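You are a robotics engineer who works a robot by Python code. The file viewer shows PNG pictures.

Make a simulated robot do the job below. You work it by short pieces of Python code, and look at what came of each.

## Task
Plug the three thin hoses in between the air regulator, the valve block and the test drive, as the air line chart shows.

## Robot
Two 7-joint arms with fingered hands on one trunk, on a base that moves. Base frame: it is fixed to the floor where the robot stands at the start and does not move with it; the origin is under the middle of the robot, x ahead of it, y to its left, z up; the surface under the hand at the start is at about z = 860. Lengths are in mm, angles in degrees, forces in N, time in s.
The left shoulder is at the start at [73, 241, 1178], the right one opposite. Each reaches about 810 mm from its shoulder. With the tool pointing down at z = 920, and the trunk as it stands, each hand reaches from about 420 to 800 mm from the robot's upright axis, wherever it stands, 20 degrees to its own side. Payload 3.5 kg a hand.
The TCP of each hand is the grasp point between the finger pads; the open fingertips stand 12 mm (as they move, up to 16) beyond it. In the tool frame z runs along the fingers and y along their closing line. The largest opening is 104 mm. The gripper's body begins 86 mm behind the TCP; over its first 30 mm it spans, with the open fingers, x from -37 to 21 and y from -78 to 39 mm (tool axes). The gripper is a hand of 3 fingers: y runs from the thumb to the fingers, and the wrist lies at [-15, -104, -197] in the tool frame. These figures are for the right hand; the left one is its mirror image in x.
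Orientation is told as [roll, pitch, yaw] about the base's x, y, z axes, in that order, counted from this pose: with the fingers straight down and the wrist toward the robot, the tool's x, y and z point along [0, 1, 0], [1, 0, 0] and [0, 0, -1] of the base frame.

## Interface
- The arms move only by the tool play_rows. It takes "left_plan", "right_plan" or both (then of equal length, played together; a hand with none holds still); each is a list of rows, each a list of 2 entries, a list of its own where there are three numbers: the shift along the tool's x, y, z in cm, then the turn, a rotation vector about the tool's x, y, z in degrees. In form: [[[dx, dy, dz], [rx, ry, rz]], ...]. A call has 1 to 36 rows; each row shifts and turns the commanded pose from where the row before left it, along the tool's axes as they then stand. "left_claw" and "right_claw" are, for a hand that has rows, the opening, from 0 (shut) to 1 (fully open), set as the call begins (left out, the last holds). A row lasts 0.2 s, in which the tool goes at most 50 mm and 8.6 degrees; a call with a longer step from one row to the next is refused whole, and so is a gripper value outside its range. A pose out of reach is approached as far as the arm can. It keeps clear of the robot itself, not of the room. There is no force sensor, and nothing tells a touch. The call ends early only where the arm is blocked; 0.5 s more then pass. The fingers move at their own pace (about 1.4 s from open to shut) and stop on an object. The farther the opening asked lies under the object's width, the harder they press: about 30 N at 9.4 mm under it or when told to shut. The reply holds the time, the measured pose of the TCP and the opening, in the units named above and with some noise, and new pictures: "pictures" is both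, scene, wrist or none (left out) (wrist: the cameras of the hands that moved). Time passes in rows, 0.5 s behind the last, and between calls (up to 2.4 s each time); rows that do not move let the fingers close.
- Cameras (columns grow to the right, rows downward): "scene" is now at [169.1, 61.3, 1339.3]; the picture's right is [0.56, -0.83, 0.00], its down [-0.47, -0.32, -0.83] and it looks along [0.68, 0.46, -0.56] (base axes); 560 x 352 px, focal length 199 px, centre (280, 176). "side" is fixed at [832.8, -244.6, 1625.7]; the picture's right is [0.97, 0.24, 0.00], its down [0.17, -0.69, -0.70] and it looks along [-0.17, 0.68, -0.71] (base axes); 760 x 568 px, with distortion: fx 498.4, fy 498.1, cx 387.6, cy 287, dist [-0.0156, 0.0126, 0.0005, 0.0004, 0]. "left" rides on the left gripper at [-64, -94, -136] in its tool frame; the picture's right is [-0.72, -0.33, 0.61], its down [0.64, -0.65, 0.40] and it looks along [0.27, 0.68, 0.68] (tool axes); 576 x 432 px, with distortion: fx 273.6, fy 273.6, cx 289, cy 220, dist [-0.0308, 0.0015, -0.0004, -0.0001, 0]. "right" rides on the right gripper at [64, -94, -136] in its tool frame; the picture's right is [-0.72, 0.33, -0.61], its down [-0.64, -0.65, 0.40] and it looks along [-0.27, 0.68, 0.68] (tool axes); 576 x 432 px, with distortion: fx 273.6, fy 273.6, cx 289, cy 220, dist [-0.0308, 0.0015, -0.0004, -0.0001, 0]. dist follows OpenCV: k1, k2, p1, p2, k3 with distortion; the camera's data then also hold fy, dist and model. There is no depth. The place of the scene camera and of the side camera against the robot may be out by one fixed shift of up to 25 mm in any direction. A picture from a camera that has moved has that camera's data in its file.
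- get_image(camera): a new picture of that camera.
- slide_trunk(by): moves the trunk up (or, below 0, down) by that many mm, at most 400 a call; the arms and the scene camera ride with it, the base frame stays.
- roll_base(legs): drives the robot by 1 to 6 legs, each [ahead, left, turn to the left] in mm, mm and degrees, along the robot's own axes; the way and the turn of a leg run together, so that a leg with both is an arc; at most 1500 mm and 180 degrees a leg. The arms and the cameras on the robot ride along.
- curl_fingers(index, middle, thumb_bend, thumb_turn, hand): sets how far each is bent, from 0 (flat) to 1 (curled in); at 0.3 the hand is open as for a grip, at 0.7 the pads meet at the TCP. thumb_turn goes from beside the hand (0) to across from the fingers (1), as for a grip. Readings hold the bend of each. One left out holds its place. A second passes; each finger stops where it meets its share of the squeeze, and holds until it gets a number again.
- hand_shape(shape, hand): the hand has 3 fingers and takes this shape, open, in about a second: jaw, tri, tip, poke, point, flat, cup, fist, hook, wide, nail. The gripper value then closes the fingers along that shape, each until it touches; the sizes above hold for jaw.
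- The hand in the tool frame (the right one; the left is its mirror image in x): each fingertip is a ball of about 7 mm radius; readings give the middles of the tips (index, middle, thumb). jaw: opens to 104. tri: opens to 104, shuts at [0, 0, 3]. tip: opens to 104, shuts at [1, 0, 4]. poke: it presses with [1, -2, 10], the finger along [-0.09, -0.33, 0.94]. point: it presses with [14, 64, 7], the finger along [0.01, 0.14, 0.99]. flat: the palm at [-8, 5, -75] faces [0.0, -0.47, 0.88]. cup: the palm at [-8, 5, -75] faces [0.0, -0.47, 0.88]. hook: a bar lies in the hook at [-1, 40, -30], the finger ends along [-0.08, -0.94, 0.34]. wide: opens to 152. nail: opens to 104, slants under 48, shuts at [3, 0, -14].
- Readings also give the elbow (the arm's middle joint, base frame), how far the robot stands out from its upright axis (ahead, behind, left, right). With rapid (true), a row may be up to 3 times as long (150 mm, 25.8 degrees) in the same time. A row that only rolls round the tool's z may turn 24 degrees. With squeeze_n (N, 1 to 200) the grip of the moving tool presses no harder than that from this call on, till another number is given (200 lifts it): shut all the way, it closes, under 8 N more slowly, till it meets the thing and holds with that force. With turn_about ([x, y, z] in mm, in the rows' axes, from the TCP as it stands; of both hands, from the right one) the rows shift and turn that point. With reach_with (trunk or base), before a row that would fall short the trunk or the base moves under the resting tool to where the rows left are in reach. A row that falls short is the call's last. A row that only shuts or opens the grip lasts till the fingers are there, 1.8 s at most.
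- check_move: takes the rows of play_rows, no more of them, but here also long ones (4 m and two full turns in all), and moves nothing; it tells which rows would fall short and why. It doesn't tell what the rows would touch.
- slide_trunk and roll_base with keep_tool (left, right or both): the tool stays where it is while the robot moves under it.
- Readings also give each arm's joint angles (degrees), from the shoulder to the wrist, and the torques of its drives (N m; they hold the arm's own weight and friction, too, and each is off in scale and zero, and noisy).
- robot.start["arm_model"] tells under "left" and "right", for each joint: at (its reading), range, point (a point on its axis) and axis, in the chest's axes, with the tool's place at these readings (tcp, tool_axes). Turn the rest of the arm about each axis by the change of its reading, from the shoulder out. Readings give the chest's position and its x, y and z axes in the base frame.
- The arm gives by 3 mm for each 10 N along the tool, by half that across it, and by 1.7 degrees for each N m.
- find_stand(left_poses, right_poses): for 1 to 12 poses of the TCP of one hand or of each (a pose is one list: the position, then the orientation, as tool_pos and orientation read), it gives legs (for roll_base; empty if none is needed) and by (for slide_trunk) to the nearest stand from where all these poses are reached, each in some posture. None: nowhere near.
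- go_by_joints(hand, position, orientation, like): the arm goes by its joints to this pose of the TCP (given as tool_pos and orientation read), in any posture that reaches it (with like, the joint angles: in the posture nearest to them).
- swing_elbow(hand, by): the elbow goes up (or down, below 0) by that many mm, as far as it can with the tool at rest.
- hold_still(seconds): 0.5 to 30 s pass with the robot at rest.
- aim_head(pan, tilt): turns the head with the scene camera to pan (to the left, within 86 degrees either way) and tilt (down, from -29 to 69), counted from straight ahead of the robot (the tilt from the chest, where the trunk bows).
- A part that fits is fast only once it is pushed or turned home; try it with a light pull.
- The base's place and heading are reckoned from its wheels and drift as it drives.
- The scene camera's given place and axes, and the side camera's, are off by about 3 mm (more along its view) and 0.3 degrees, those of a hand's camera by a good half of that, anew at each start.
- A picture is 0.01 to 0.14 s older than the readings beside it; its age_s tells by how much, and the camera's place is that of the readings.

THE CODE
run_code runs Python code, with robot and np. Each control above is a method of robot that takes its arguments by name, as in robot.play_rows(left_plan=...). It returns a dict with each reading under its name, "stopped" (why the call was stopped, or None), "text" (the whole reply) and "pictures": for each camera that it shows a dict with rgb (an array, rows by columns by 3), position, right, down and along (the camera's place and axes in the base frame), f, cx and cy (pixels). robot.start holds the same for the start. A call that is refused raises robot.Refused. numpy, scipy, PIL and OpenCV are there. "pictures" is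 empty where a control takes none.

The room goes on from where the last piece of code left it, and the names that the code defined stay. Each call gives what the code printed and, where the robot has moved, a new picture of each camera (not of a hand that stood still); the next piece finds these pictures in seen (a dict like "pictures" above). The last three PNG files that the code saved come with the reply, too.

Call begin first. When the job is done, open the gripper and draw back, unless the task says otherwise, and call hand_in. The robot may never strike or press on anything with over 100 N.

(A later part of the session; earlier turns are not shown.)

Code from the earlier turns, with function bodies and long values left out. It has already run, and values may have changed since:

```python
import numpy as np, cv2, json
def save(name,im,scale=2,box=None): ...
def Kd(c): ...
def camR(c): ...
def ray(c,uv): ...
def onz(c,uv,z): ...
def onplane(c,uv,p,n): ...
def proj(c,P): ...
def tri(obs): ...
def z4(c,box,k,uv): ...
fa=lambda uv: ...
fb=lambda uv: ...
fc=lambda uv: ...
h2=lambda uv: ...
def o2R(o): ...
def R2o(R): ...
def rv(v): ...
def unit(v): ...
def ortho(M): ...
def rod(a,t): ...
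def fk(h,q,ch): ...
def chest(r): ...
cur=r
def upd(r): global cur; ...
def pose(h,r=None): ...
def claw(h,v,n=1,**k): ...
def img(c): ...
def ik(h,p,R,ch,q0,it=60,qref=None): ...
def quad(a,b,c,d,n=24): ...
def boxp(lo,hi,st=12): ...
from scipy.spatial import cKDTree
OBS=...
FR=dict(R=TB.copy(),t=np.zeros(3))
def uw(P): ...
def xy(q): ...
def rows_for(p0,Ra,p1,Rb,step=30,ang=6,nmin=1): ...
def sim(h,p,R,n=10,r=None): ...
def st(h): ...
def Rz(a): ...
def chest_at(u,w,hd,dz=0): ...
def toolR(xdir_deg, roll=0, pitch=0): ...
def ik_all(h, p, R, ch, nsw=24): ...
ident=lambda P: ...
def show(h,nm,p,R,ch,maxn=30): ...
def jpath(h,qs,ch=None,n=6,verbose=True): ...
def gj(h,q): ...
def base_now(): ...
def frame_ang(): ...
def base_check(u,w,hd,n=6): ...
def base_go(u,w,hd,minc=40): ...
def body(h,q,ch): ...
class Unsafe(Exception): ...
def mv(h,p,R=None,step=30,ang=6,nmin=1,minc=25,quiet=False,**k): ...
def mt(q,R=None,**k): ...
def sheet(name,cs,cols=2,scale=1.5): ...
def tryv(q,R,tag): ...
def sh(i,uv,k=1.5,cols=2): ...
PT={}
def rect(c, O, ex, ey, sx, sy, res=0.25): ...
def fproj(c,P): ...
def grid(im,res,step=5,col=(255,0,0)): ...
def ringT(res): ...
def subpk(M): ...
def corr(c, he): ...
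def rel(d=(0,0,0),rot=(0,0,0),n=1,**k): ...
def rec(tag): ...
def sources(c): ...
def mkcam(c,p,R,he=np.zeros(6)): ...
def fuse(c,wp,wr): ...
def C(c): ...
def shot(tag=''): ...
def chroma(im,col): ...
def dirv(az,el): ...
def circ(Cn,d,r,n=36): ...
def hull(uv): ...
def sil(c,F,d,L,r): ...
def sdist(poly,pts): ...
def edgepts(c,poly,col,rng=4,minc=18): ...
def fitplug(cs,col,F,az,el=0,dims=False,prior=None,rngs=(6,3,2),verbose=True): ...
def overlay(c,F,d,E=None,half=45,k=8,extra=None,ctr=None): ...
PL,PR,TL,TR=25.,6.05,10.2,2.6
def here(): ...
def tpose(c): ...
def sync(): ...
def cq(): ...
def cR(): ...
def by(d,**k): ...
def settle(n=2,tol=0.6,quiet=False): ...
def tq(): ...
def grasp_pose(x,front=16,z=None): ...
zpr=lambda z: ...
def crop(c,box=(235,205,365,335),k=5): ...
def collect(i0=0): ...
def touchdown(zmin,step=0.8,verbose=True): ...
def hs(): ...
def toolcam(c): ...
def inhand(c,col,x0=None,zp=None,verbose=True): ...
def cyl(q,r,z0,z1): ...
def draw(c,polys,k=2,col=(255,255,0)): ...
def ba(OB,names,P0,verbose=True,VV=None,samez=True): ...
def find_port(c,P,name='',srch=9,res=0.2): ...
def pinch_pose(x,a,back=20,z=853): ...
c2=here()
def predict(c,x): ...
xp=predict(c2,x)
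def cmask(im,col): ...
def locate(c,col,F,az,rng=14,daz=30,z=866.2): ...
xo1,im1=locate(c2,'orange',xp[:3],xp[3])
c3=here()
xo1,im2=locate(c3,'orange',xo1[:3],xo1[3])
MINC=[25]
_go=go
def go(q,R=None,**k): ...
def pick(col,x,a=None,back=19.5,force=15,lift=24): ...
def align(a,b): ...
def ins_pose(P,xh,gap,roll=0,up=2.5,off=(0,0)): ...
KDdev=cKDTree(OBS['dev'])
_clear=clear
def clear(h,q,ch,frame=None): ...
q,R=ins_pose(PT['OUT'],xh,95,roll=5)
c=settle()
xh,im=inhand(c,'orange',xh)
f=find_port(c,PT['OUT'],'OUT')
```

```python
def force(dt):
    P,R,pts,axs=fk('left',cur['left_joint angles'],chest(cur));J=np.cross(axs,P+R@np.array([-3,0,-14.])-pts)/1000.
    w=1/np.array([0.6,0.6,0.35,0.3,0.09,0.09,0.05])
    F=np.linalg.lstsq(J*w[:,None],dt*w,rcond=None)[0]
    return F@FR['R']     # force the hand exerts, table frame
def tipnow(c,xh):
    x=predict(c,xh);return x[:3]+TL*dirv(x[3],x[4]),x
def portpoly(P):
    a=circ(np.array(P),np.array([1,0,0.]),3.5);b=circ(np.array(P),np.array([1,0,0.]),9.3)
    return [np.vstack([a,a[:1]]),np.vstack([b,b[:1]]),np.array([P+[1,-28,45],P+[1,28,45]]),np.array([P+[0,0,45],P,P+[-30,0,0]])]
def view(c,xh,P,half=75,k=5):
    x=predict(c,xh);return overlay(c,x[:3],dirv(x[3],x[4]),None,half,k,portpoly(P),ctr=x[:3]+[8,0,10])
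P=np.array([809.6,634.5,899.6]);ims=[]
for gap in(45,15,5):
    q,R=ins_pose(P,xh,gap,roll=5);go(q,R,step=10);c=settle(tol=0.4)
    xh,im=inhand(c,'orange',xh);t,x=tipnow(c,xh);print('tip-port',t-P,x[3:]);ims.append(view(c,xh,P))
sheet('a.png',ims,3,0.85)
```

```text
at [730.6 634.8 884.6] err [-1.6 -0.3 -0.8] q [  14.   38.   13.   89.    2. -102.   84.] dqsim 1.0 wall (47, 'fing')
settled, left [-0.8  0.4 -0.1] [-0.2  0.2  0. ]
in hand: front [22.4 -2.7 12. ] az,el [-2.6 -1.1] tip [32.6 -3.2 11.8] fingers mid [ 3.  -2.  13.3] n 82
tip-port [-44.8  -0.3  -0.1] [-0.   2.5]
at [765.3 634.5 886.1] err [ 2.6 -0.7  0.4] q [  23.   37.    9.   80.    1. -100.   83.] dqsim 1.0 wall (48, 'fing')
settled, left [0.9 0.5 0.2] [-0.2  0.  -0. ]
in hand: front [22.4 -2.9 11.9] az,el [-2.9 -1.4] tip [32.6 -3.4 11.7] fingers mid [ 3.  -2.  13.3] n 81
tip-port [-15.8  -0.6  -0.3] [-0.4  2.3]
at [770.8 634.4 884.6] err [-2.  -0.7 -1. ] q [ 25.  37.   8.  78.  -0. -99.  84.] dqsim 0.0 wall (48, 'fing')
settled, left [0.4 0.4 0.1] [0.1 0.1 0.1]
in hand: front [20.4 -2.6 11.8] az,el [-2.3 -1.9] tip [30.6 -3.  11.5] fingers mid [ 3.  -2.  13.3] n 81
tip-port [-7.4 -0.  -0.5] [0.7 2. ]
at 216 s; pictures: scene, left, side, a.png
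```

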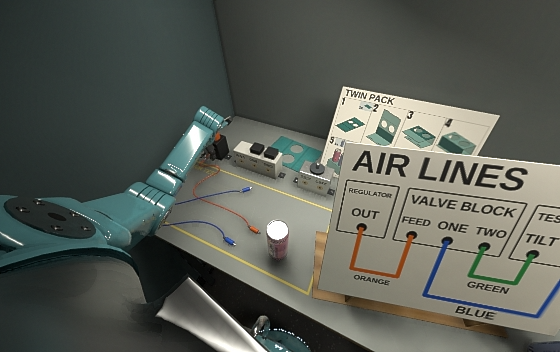

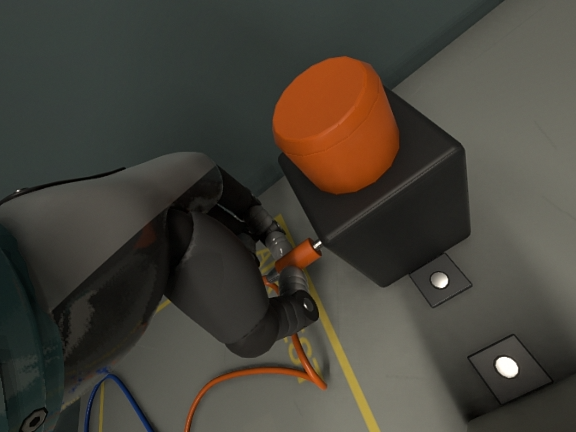

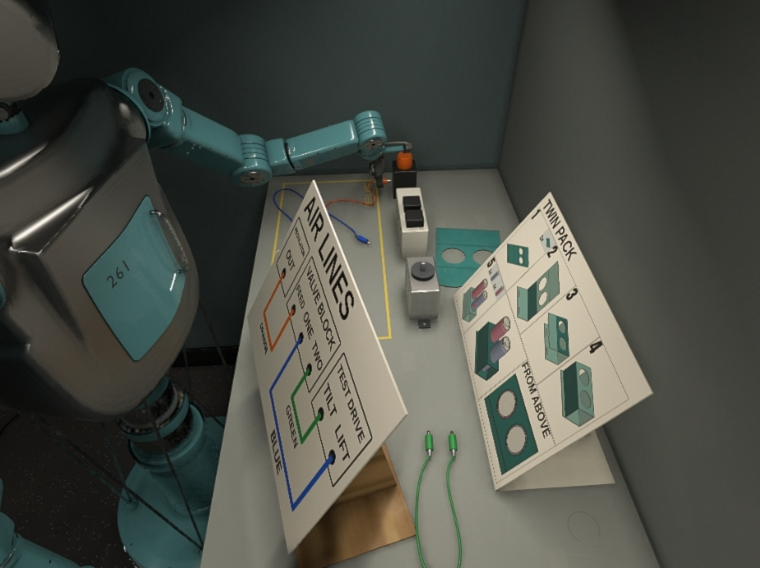

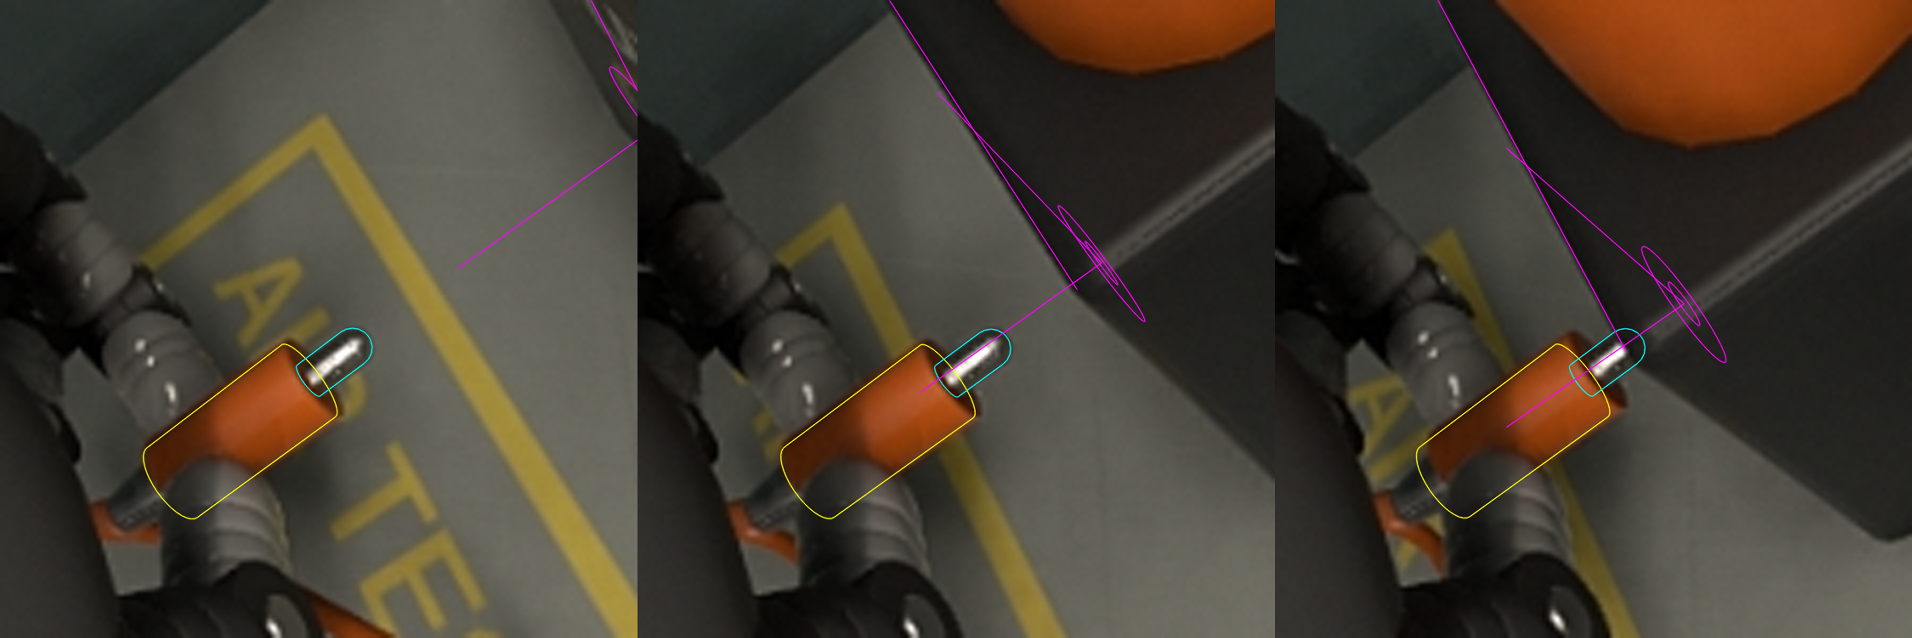

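```python
xh=np.array([22.8,-2.8,12.2,-2.6,-1.1,PL,PR])
def bright(im,g=0.65): return (255*(im/255.)**g).astype(np.uint8)
def push(xh,P,depth,step=1.5,fmax=8,t0=None,verbose=True):
    log=[];cs=[]
    if t0 is None: by((step,0,0),quiet=True);t0=tq()
    for i in range(30):
        c=here();t,x=tipnow(c,xh);F=force(tq()-t0);cs.append(c)
        tc=cq()+cR()@toolR(180).T@(xh[:3]+TL*dirv(xh[3],xh[4]))
        if verbose: print('cmd',round(tc[0]-P[0],1),'tip',t-P,'F',F,'dt',np.array2string((tq()-t0)[3:],precision=2),'idx',c['tips'][0],'th',c['tips'][2])
        if F[0]>fmax or np.linalg.norm(F)>fmax*1.5 or tc[0]-P[0]>=depth-0.2: break
        by((min(step,depth-(tc[0]-P[0])),0,0),quiet=True)
    return t0,cs
t0,cs=push(xh,P,5,fmax=5)
sheet('a.png',[bright(crop(c,(255,215,345,305),5)) for c in cs[-8:]],4,1)
```

```text
cmd -3.2 tip [-3.3  0.5  0.5] F [0. 0. 0.] dt [0. 0. 0. 0.] idx [ -3.    9.5 -13.5] th [ -2.5 -13.7 -14.1]
cmd -1.7 tip [-1.6 -0.2  1. ] F [ 0.2 -0.2  0.2] dt [ 0.3  -0.04  0.06 -0.02] idx [ -3.8   9.3 -13.9] th [ -2.5 -13.7 -14.1]
cmd -0.2 tip [-0.5 -0.4  0.1] F [ 0.3  0.2 -0.2] dt [ 0.06 -0.06  0.08 -0.03] idx [ -3.8   9.3 -13.9] th [ -2.5 -13.7 -14.1]
cmd 1.3 tip [ 0.8 -0.8  0.1] F [ 0.3 -0.3  0.3] dt [ 0.28  0.01  0.1  -0.05] idx [ -3.8   9.3 -13.9] th [ -2.5 -13.7 -14.1]
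cmd 2.8 tip [2.1 0.1 0.6] F [ 2.6 -0.7  0.2] dt [0.87 0.16 0.53 0.06] idx [ -3.8   9.3 -13.9] th [ -1.5 -13.2 -15. ]
cmd 4.3 tip [3.3 0.6 1.4] F [ 4.1 -0.9  0.4] dt [1.17 0.24 0.85 0.09] idx [ -3.4   8.9 -14.2] th [ -1.5 -13.2 -15. ]
cmd 5.0 tip [3.5 0.6 1.5] F [ 4.2 -0.8  0.4] dt [1.06 0.2  0.87 0.08] idx [ -3.4   8.9 -14.2] th [ -1.5 -13.2 -15. ]
at 219 s; pictures: scene, left, side, a.png
```

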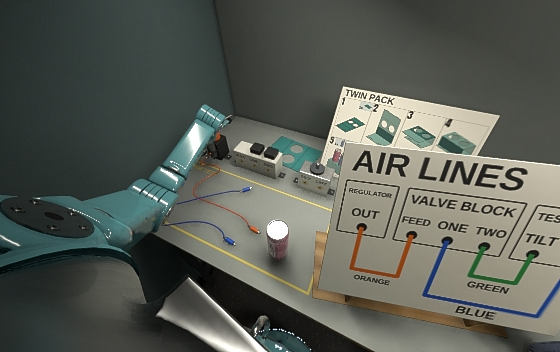

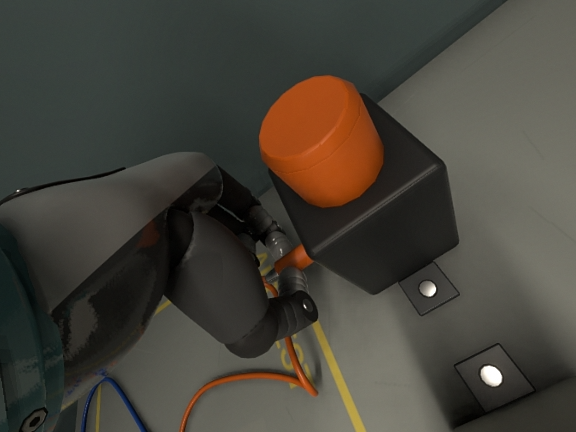

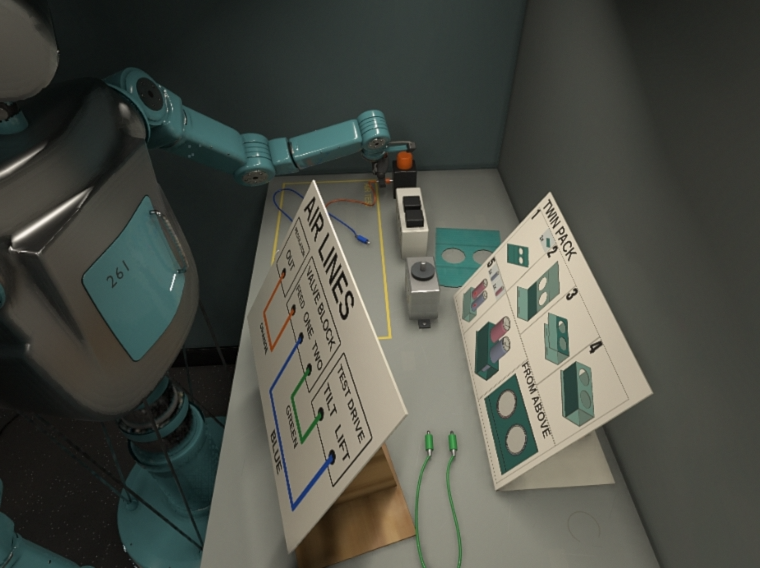

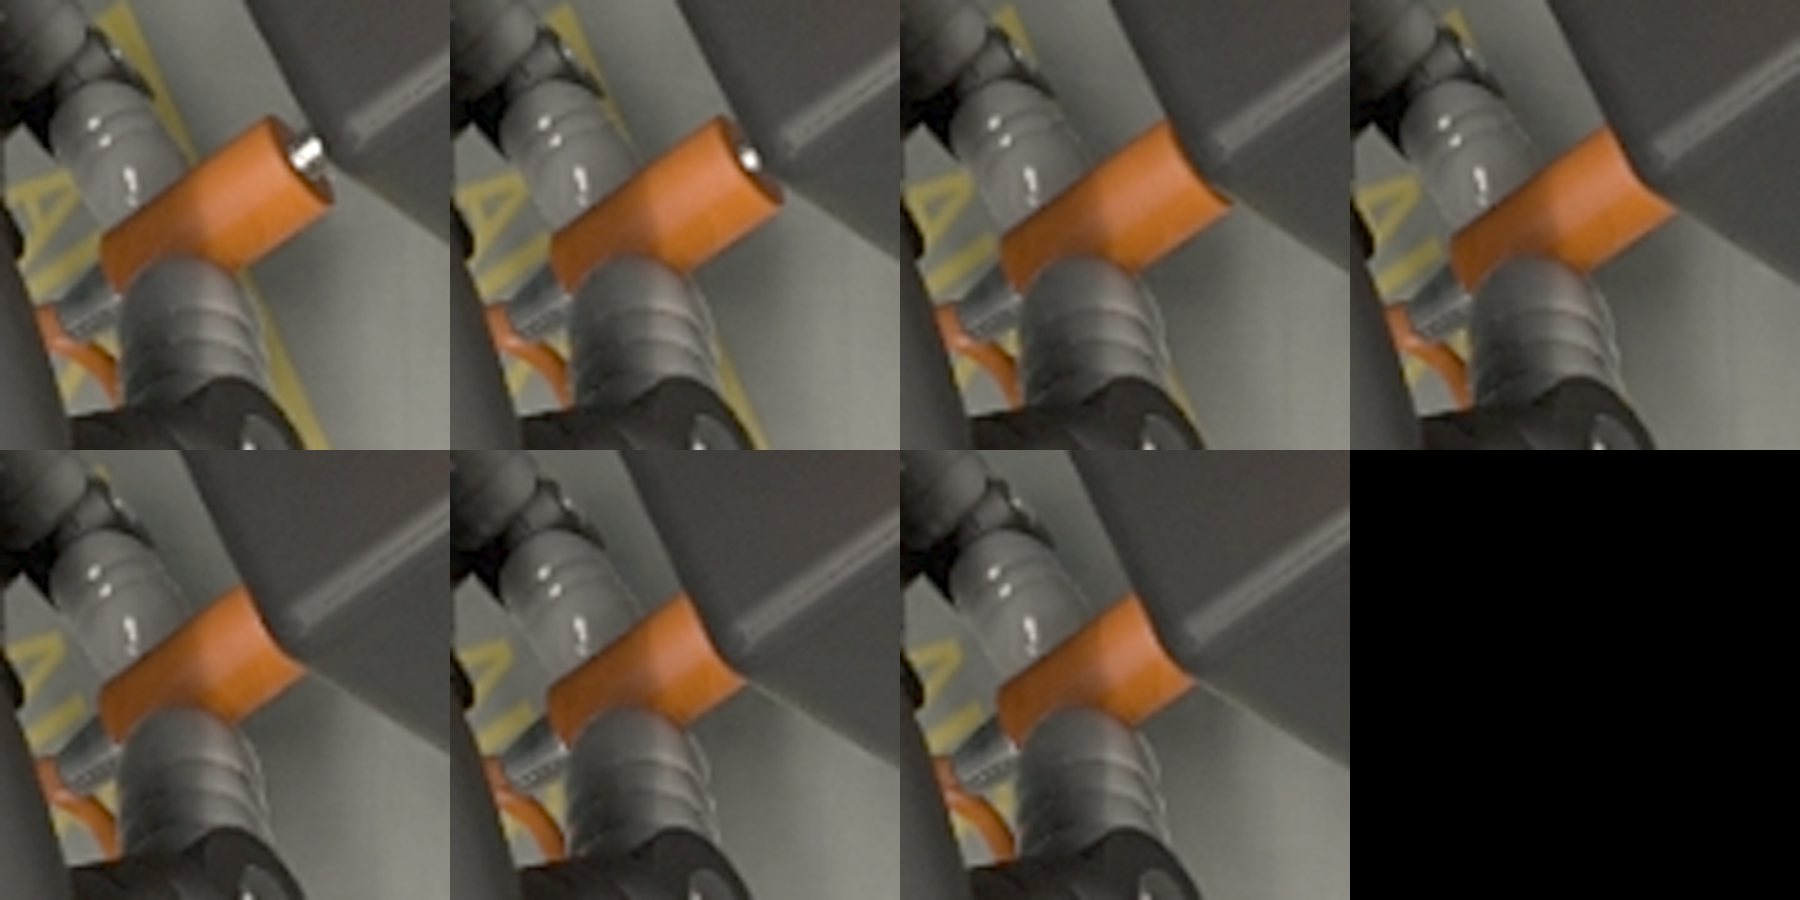

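```python
t0,cs=push(xh,P,14,step=1.3,fmax=11,t0=t0)
sheet('a.png',[bright(crop(c,(255,215,345,305),5)) for c in cs[-8:]],4,1)
```

```text
cmd 5.0 tip [3.5 0.6 1.5] F [ 4.2 -0.8  0.4] dt [1.06 0.2  0.87 0.08] idx [ -3.4   8.9 -14.2] th [ -1.5 -13.2 -15. ]
cmd 6.3 tip [3.9 1.6 0.8] F [ 6.1 -0.5 -0.1] dt [1.26 0.28 1.25 0.12] idx [ -3.4   8.9 -14.2] th [ -1.5 -13.2 -15. ]
cmd 7.6 tip [5.4 1.4 0.3] F [ 6.4 -0.6 -0.2] dt [1.29 0.31 1.3  0.14] idx [ -3.4   8.9 -14.2] th [ -1.5 -13.2 -15. ]
cmd 8.9 tip [5.8 1.2 0.6] F [ 8.1 -1.2  0.3] dt [2.01 0.44 1.67 0.13] idx [ -3.4   8.9 -14.2] th [ -1.5 -13.2 -15. ]
cmd 10.2 tip [6.3 1.7 0.1] F [10.3 -1.2  0.2] dt [2.41 0.55 2.1  0.25] idx [ -3.4   8.9 -14.2] th [ -0.6 -13.  -15.4]
cmd 11.5 tip [7.5 0.8 0.7] F [12.8 -0.2 -1. ] dt [2.28 0.59 2.59 0.27] idx [ -3.4   8.9 -14.2] th [ -2.  -13.1 -14.5]
at 222 s; pictures: scene, left, side, a.png
```

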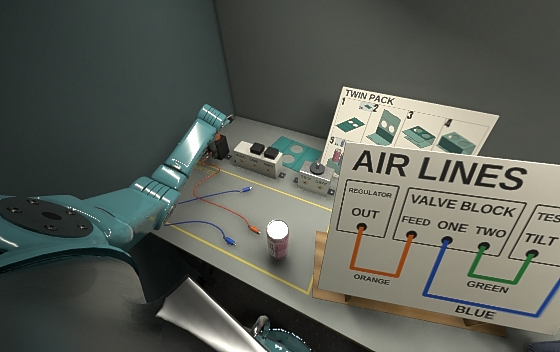

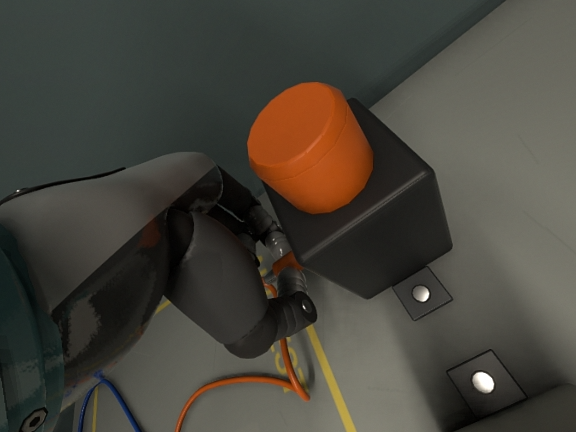

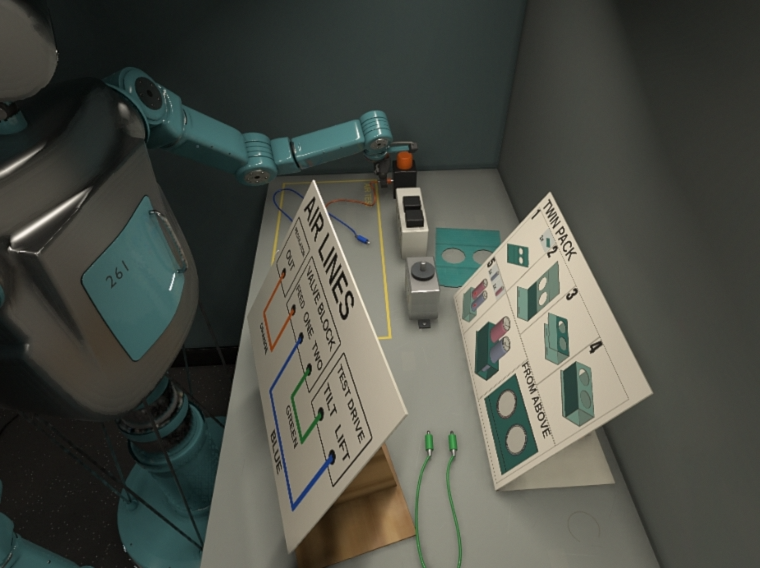

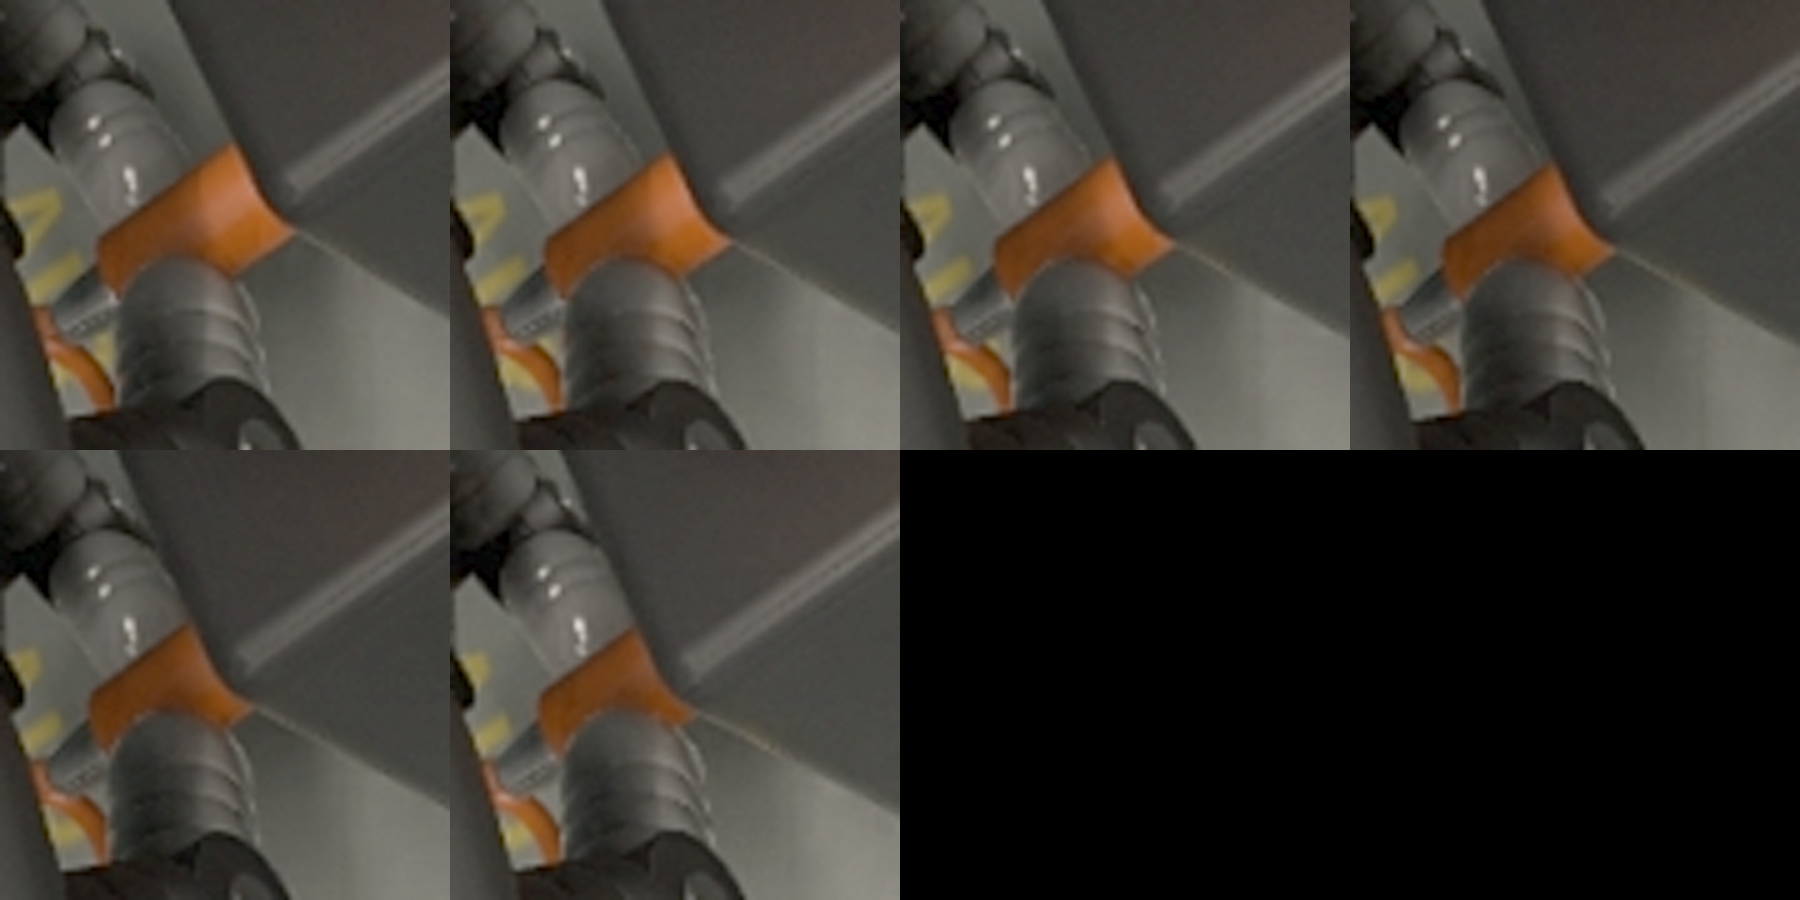

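```python
claw('left',0.0,n=2,squeeze_n=25);hs()
t0,cs=push(xh,P,19,step=1.2,fmax=20,t0=t0)
sheet('a.png',[bright(crop(c,(255,215,345,305),5)) for c in cs[-8:]],4,1)
```

```text
w 5.9 [[-3.4, 8.9, -14.2], [8.6, -2.8, -59.2], [-0.8, -11.9, -16.9]] [0.75, 1.0, 0.5, 1.0]
cmd 11.5 tip [7.8 1.3 0.2] F [11.4 -0.3  0.1] dt [2.3  0.44 2.33 0.29] idx [ -3.4   8.9 -14.2] th [ -0.8 -11.9 -16.9]
cmd 12.7 tip [8.3 1.2 0.6] F [13.2  0.1 -0.9] dt [2.35 0.49 2.66 0.37] idx [ -3.4   8.9 -14.2] th [ -0.8 -12.2 -14.6]
cmd 13.9 tip [8.7 1.6 1.4] F [14.5 -0.4 -0.4] dt [2.74 0.63 2.97 0.29] idx [ -2.2   8.2 -13. ] th [ -1.3 -11.6 -16.2]
cmd 15.1 tip [11.8  1.3  1.5] F [11.1 -0.6 -0.9] dt [1.98 0.55 2.24 0.21] idx [ -2.6   9.1 -14.1] th [ -1.3 -11.6 -16.2]
cmd 16.3 tip [12.7  1.4  1.1] F [12.9 -0.1 -1.2] dt [2.3  0.52 2.6  0.31] idx [ -2.6   9.1 -14.1] th [ -1.3 -11.6 -16.2]
cmd 17.5 tip [12.6  1.3  1.1] F [13.6 -0.2 -0.8] dt [2.5  0.56 2.75 0.33] idx [ -2.6   9.1 -14.1] th [ -1.3 -11.6 -16.2]
cmd 18.7 tip [12.8  1.2  1.5] F [16.4  1.5 -1.1] dt [2.8  0.35 3.36 0.42] idx [ -2.6   9.1 -14.1] th [ -1.3 -11.6 -16.2]
cmd 19.0 tip [13.   1.2  1.5] F [16.3  1.  -0.9] dt [3.14 0.47 3.33 0.44] idx [ -2.6   9.1 -14.1] th [ -1.3 -11.6 -16.2]
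at 225 s; pictures: scene, left, side, a.png
```

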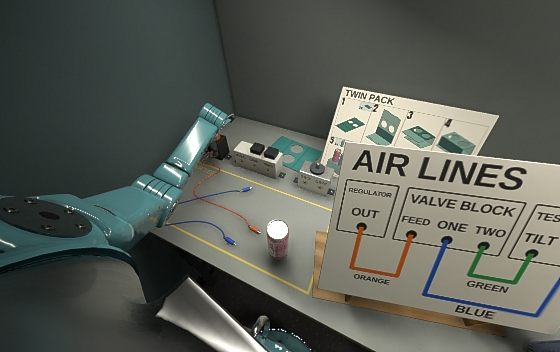

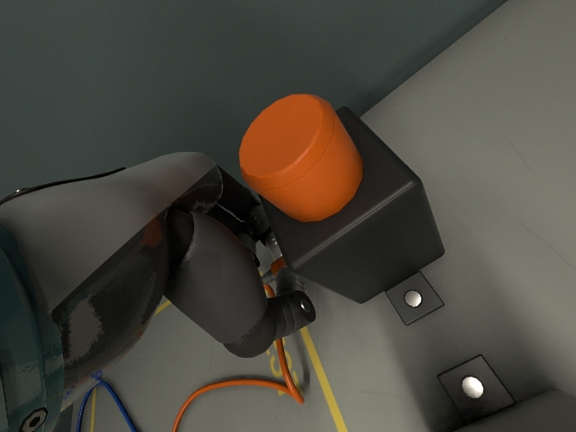

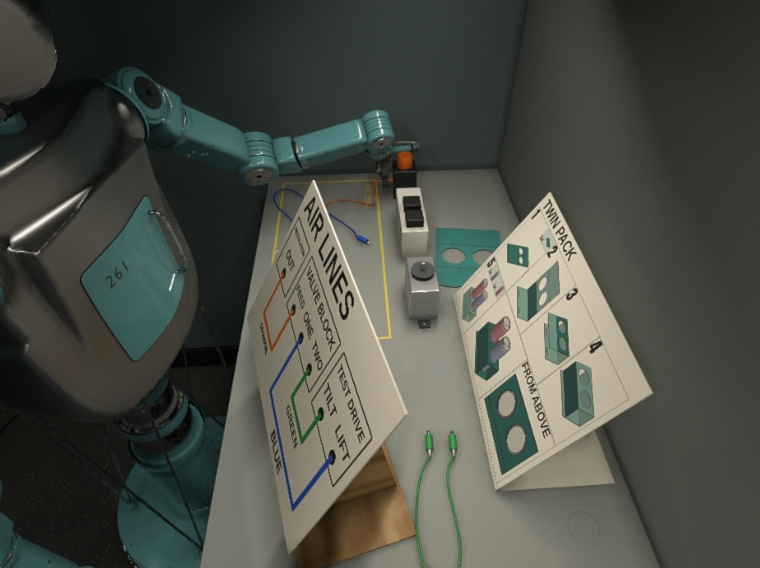

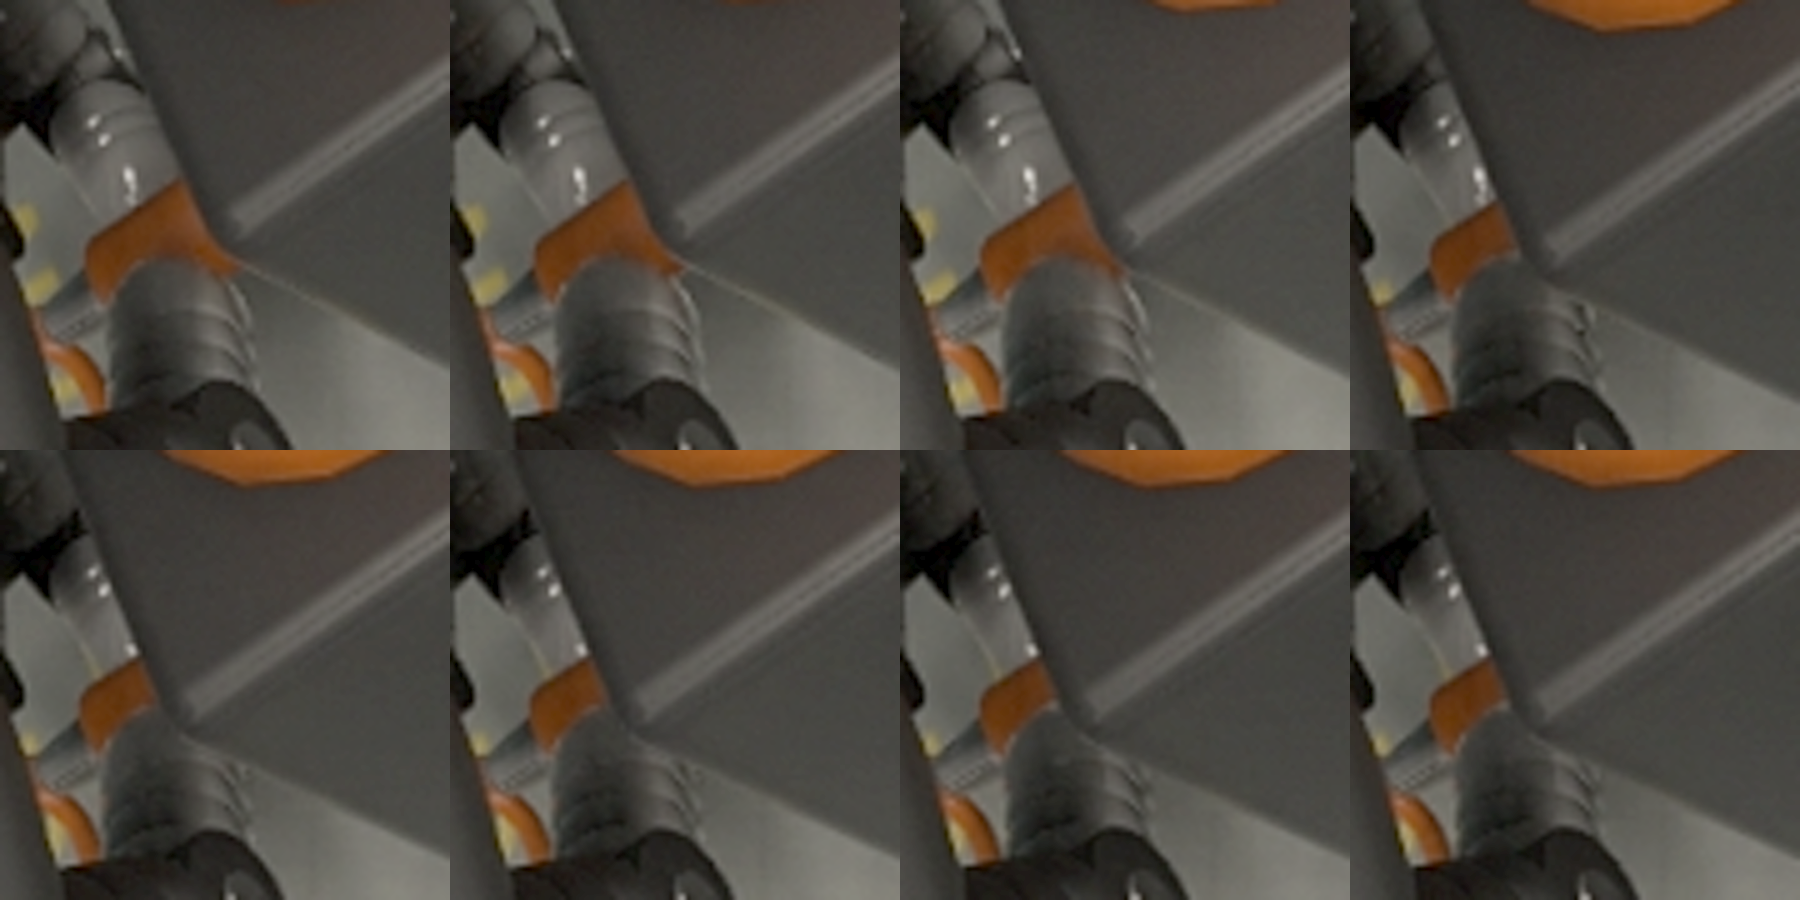

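```python
def pulltest(xh,P,t0,fpull=3.0,step=1.3,dmin=5):
    for i in range(14):
        by((-step,0,0),quiet=True);c=here();t,x=tipnow(c,xh);F=force(tq()-t0)
        tc=cq()+cR()@toolR(180).T@(xh[:3]+TL*dirv(xh[3],xh[4]))
        print('cmd',round(tc[0]-P[0],1),'tip',t-P,'F',F)
        if F[0]<-fpull or tc[0]-P[0]<dmin: break
    return c
c=pulltest(xh,P,t0,3.5)
save('a.png',bright(crop(c,(255,215,345,305),5)),1)
```

```text
cmd 17.7 tip [12.8  1.1  1.6] F [14.2 -0.2 -0.5]
cmd 16.4 tip [12.   0.9  1.4] F [11.5 -0.2 -1.4]
cmd 15.1 tip [11.9  0.7  1.9] F [ 8.7 -0.8  0. ]
cmd 13.8 tip [11.2  0.7  1.2] F [ 5.6 -0.8 -0.3]
cmd 12.5 tip [11.9 -0.2  1.2] F [ 3.  -1.  -0.7]
cmd 11.2 tip [11.7 -0.4  1.1] F [ 2.  -1.  -0.2]
cmd 9.9 tip [10.3  0.2  1.5] F [-2.  -0.7 -0.7]
cmd 8.6 tip [ 8.9 -0.7  0.8] F [-5.7 -0.5 -0.3]
at 228 s; pictures: scene, side, a.png
```

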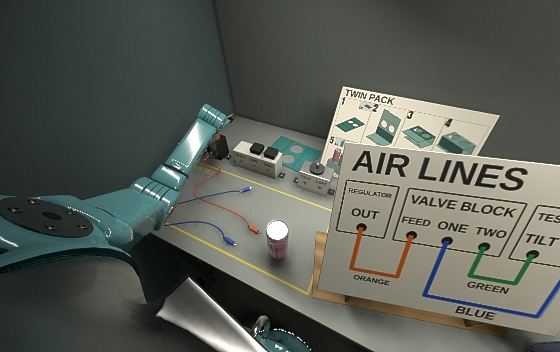

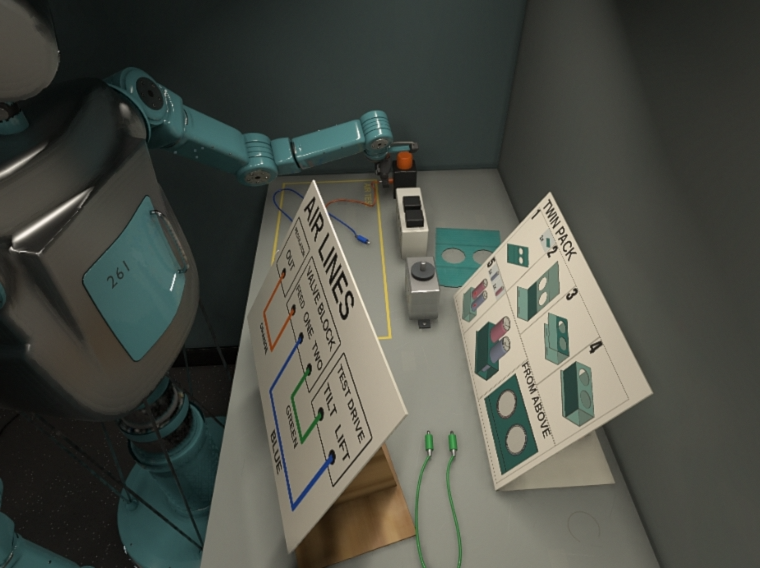

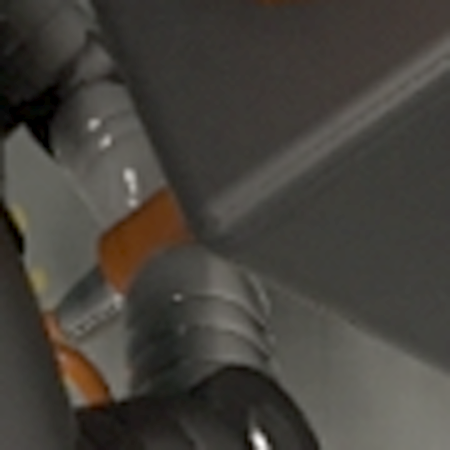

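```python
def release_port(dpush=4.5,dback=2.5):
    by((dpush,0,0),step=2,quiet=True);by((-dback,0,0),step=2,quiet=True)
    claw('left',0.26);hs()
    by((-5,0,8),step=5,quiet=True);by((-12,0,30),step=10,quiet=True)
release_port(6,3.5)
go((740,600,930),toolR(135));c1=here()
go((760,580,930),toolR(110));c2=here()
def seat(cs,name,col):
    P=PT[name];x,E=fitplug(cs,col,P+[-0.5,0,0],0,0,prior=lambda x:np.array([(x[1]-P[1])/1.0,(x[2]-P[2])/0.3,x[3]/2,x[4]/1.]),rngs=(4,3,2),verbose=False)
    print(name,col,'front-port',x[:3]-P,'az,el',x[3:5],[len(e) for e in E])
    return [bright(overlay(c,P+[0,0,0],np.array([1,0,0.]),None,40,8)) for c in cs]
sheet('a.png',seat([c1,c2],'OUT','orange'),2,1)
```

```text
w 27.3 [[-1.8, 21.0, -12.3], [9.2, -4.2, -47.3], [-2.6, -22.1, -14.5]] [0.71, 0.93, 0.5, 1.0]
at [741.5 599.1 930.5] err [ 1.5 -0.9  0.5] q [  0.  47.  16. 107.  19. -86.  53.] dqsim 0.0 wall (90, 'fing')
at [760.9 578.9 931. ] err [ 0.9 -1.1  1. ] q [ -2.  52.  16. 104.  35. -72.  32.] dqsim 1.0 wall (75, 'upper')
OUT orange front-port [2.  0.5 0.2] az,el [2.9 0.1] [86, 46]
at 237 s; pictures: scene, left, side, a.png
```

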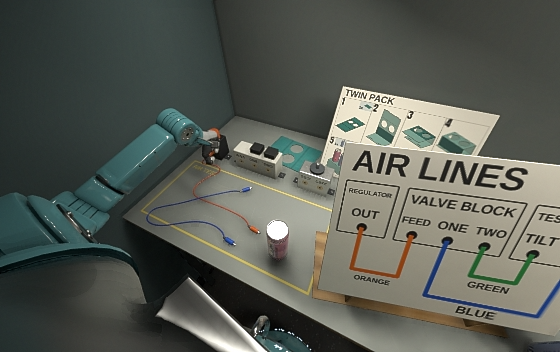

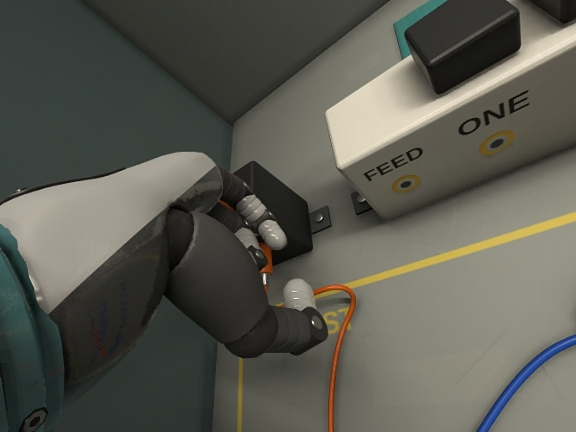

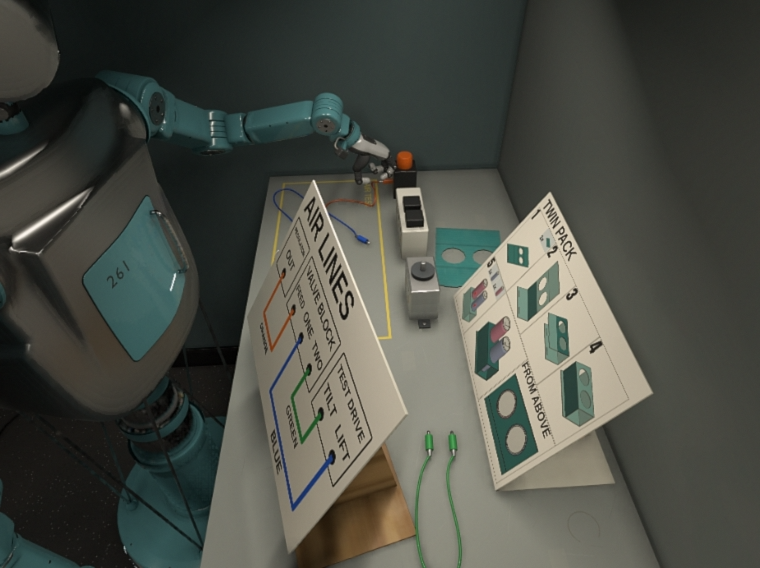

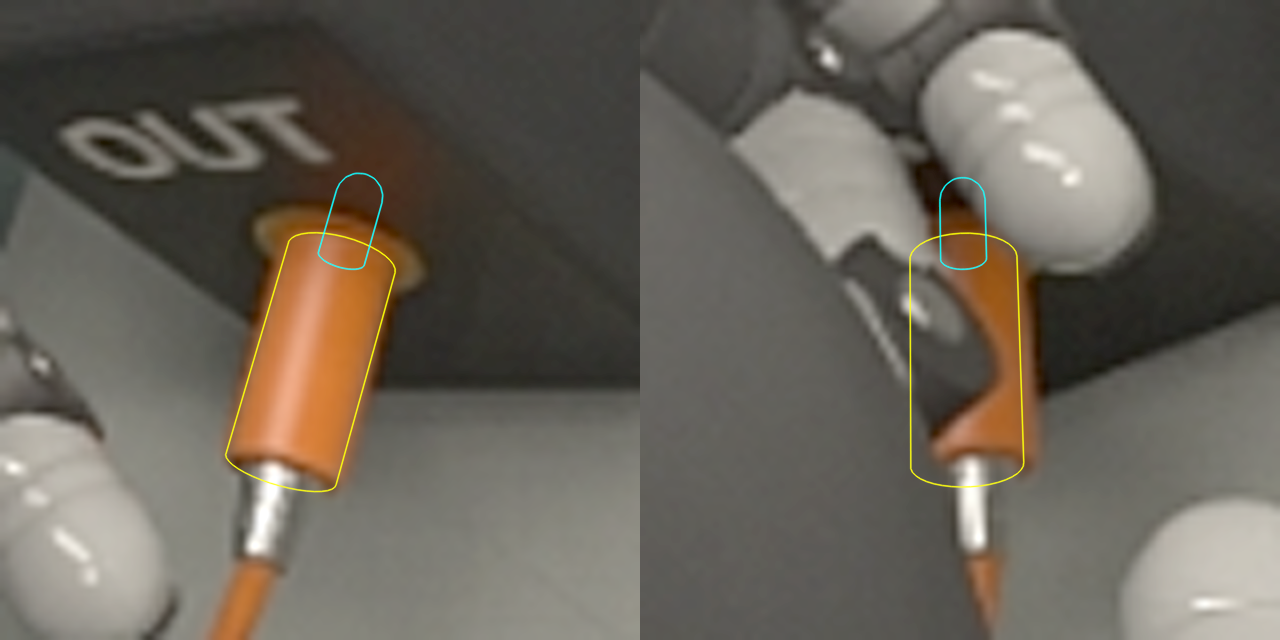

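```python
def topview(c,ctr=(650,440),su=200,sw=300,res=0.5,z=863):
    im=rect(c,(ctr[0],ctr[1],z),(0,-1,0),(-1,0,0),sw,su,res);H_,W_=im.shape[:2];im=np.ascontiguousarray(bright(im,0.8))
    for u in range(int((ctr[0]-su)//50+1)*50,int(ctr[0]+su),50):
        y=int((ctr[0]+su-u)/res);cv2.putText(im,str(u),(2,y+4),0,0.45,(255,255,0),1)
        for w in range(int((ctr[1]-sw)//50+1)*50,int(ctr[1]+sw),50):
            x=int((ctr[1]+sw-w)/res);cv2.circle(im,(x,y),2,(255,255,0),-1);cv2.putText(im,str(w),(x-14,H_-6),0,0.45,(255,255,0),1)
    return im
go((720,500,960),toolR(125));c=here()
save('a.png',topview(img('scene')),1)
xb1,im=locate(c,'blue',np.array([728,427.5,866]),-44);save('b.png',im,1)
```

```text
at [719.5 499.2 962.4] err [-0.5 -0.8  2.4] q [  1.  47.   9. 124.  20. -96.  57.] dqsim 1.0 wall (98, 'upper')
blue score 0.92 front [731.8 428.7 866.6] az -42.2 n 106
at 238 s; pictures: scene, left, side, a.png, b.png
```

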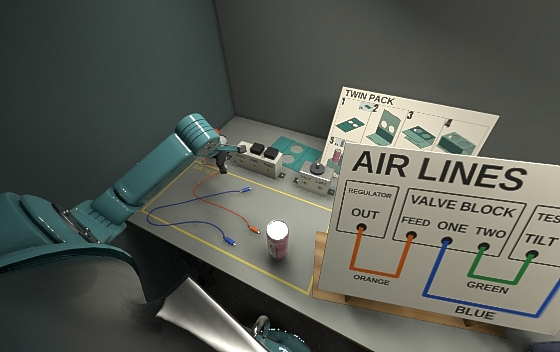

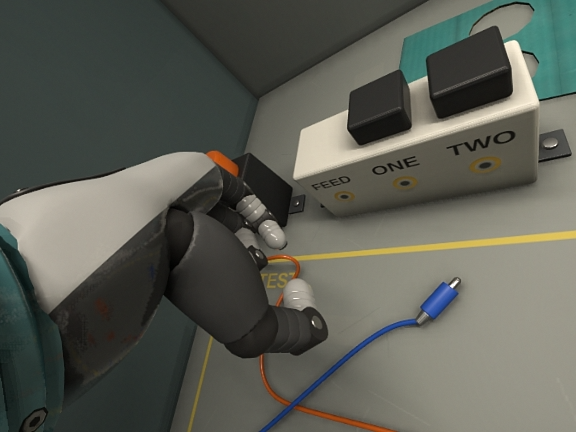

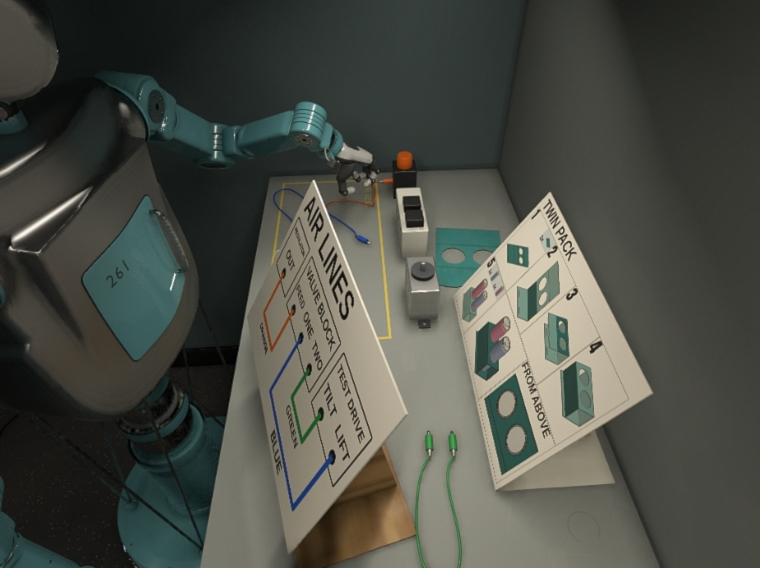

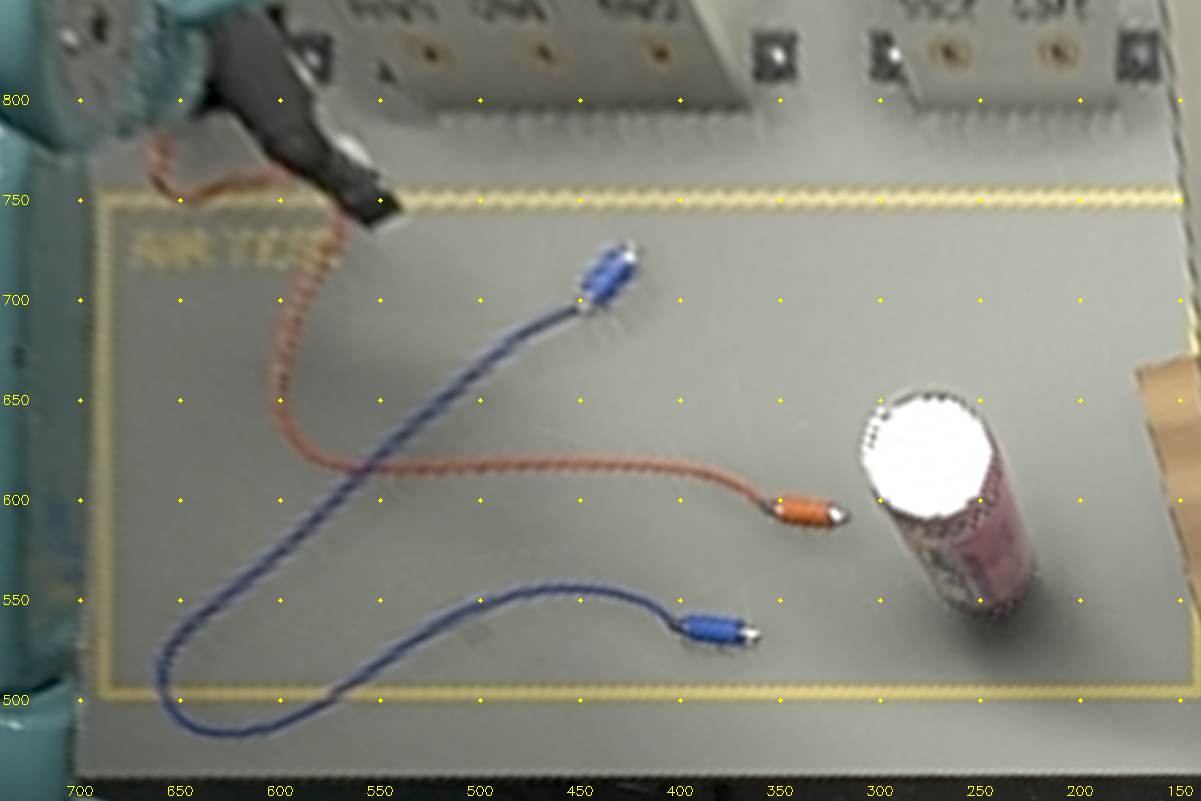

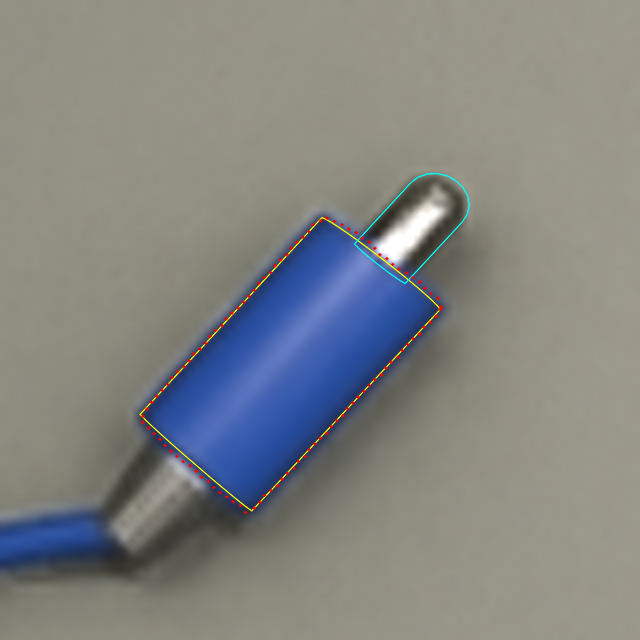

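```python
claw('left',0.21)
go((650,400,950),toolR(85));c=here()
xo2,im=locate(c,'orange',np.array([603,322,866]),-97);save('b.png',im,1)
q,R=pinch_pose(xo2,62,13,925);go(q,R)
MINC[0]=20
xh=pick('orange',xo2,62,back=13.5,force=10)
MINC[0]=25
```

```text
at [649.9 399.5 951.5] err [-0.1 -0.5  1.5] q [-17.  49.  12. 141.  33. -80.  36.] dqsim 1.0 wall (77, 'upper')
orange score 0.92 front [600.7 323.2 866.3] az -97.8 n 117
at [605.8 338.6 926.1] err [1.1 0.4 1.1] q [-22.  51.   4. 144.  35. -68.  22.] dqsim 0.0 can (26, 'fing')
at [604.8 338.3 867.3] err [-0.  -0.4 -0.7] q [-23.  47.  -2. 136.  28. -59.  18.] dqsim 1.0 can (23, 'fing')
settled, left [0.1 0.8 0.1] [ 0.2 -0.1  0.1]
orange score 0.52 front [598.6 315.7 866.2] az -98.2 n 31
Traceback (most recent call last):
  File "code57", line 7, in <module>
    xh=pick('orange',xo2,62,back=13.5,force=10)
  File "code48", line 10, in pick
    q,R=pinch_pose(x,a,back,857.5);go(q,R,step=6);settle(quiet=True)
                                   ~~^^^^^^^^^^^^
  File "code48", line 5, in go
    k.setdefault('minc',MINC[0]);return _go(q,R,**k)
                                        ~~~^^^^^^^^^
  File "code28", line 16, in go
    if e>3 or bad: raise Unsafe(f'ik {e} {bad} q={qq.round(0)}')
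                   ^^^^^^^^^^^^^^^^^^^^^^^^^^^^^^^^^^^^^^^^^^^^^
Unsafe: ik 0.0 {'can': (17, 'fing')} q=[-22.  45.  -5. 134.  26. -59.  17.]
at 244 s; pictures: scene, left, side, b.png
```

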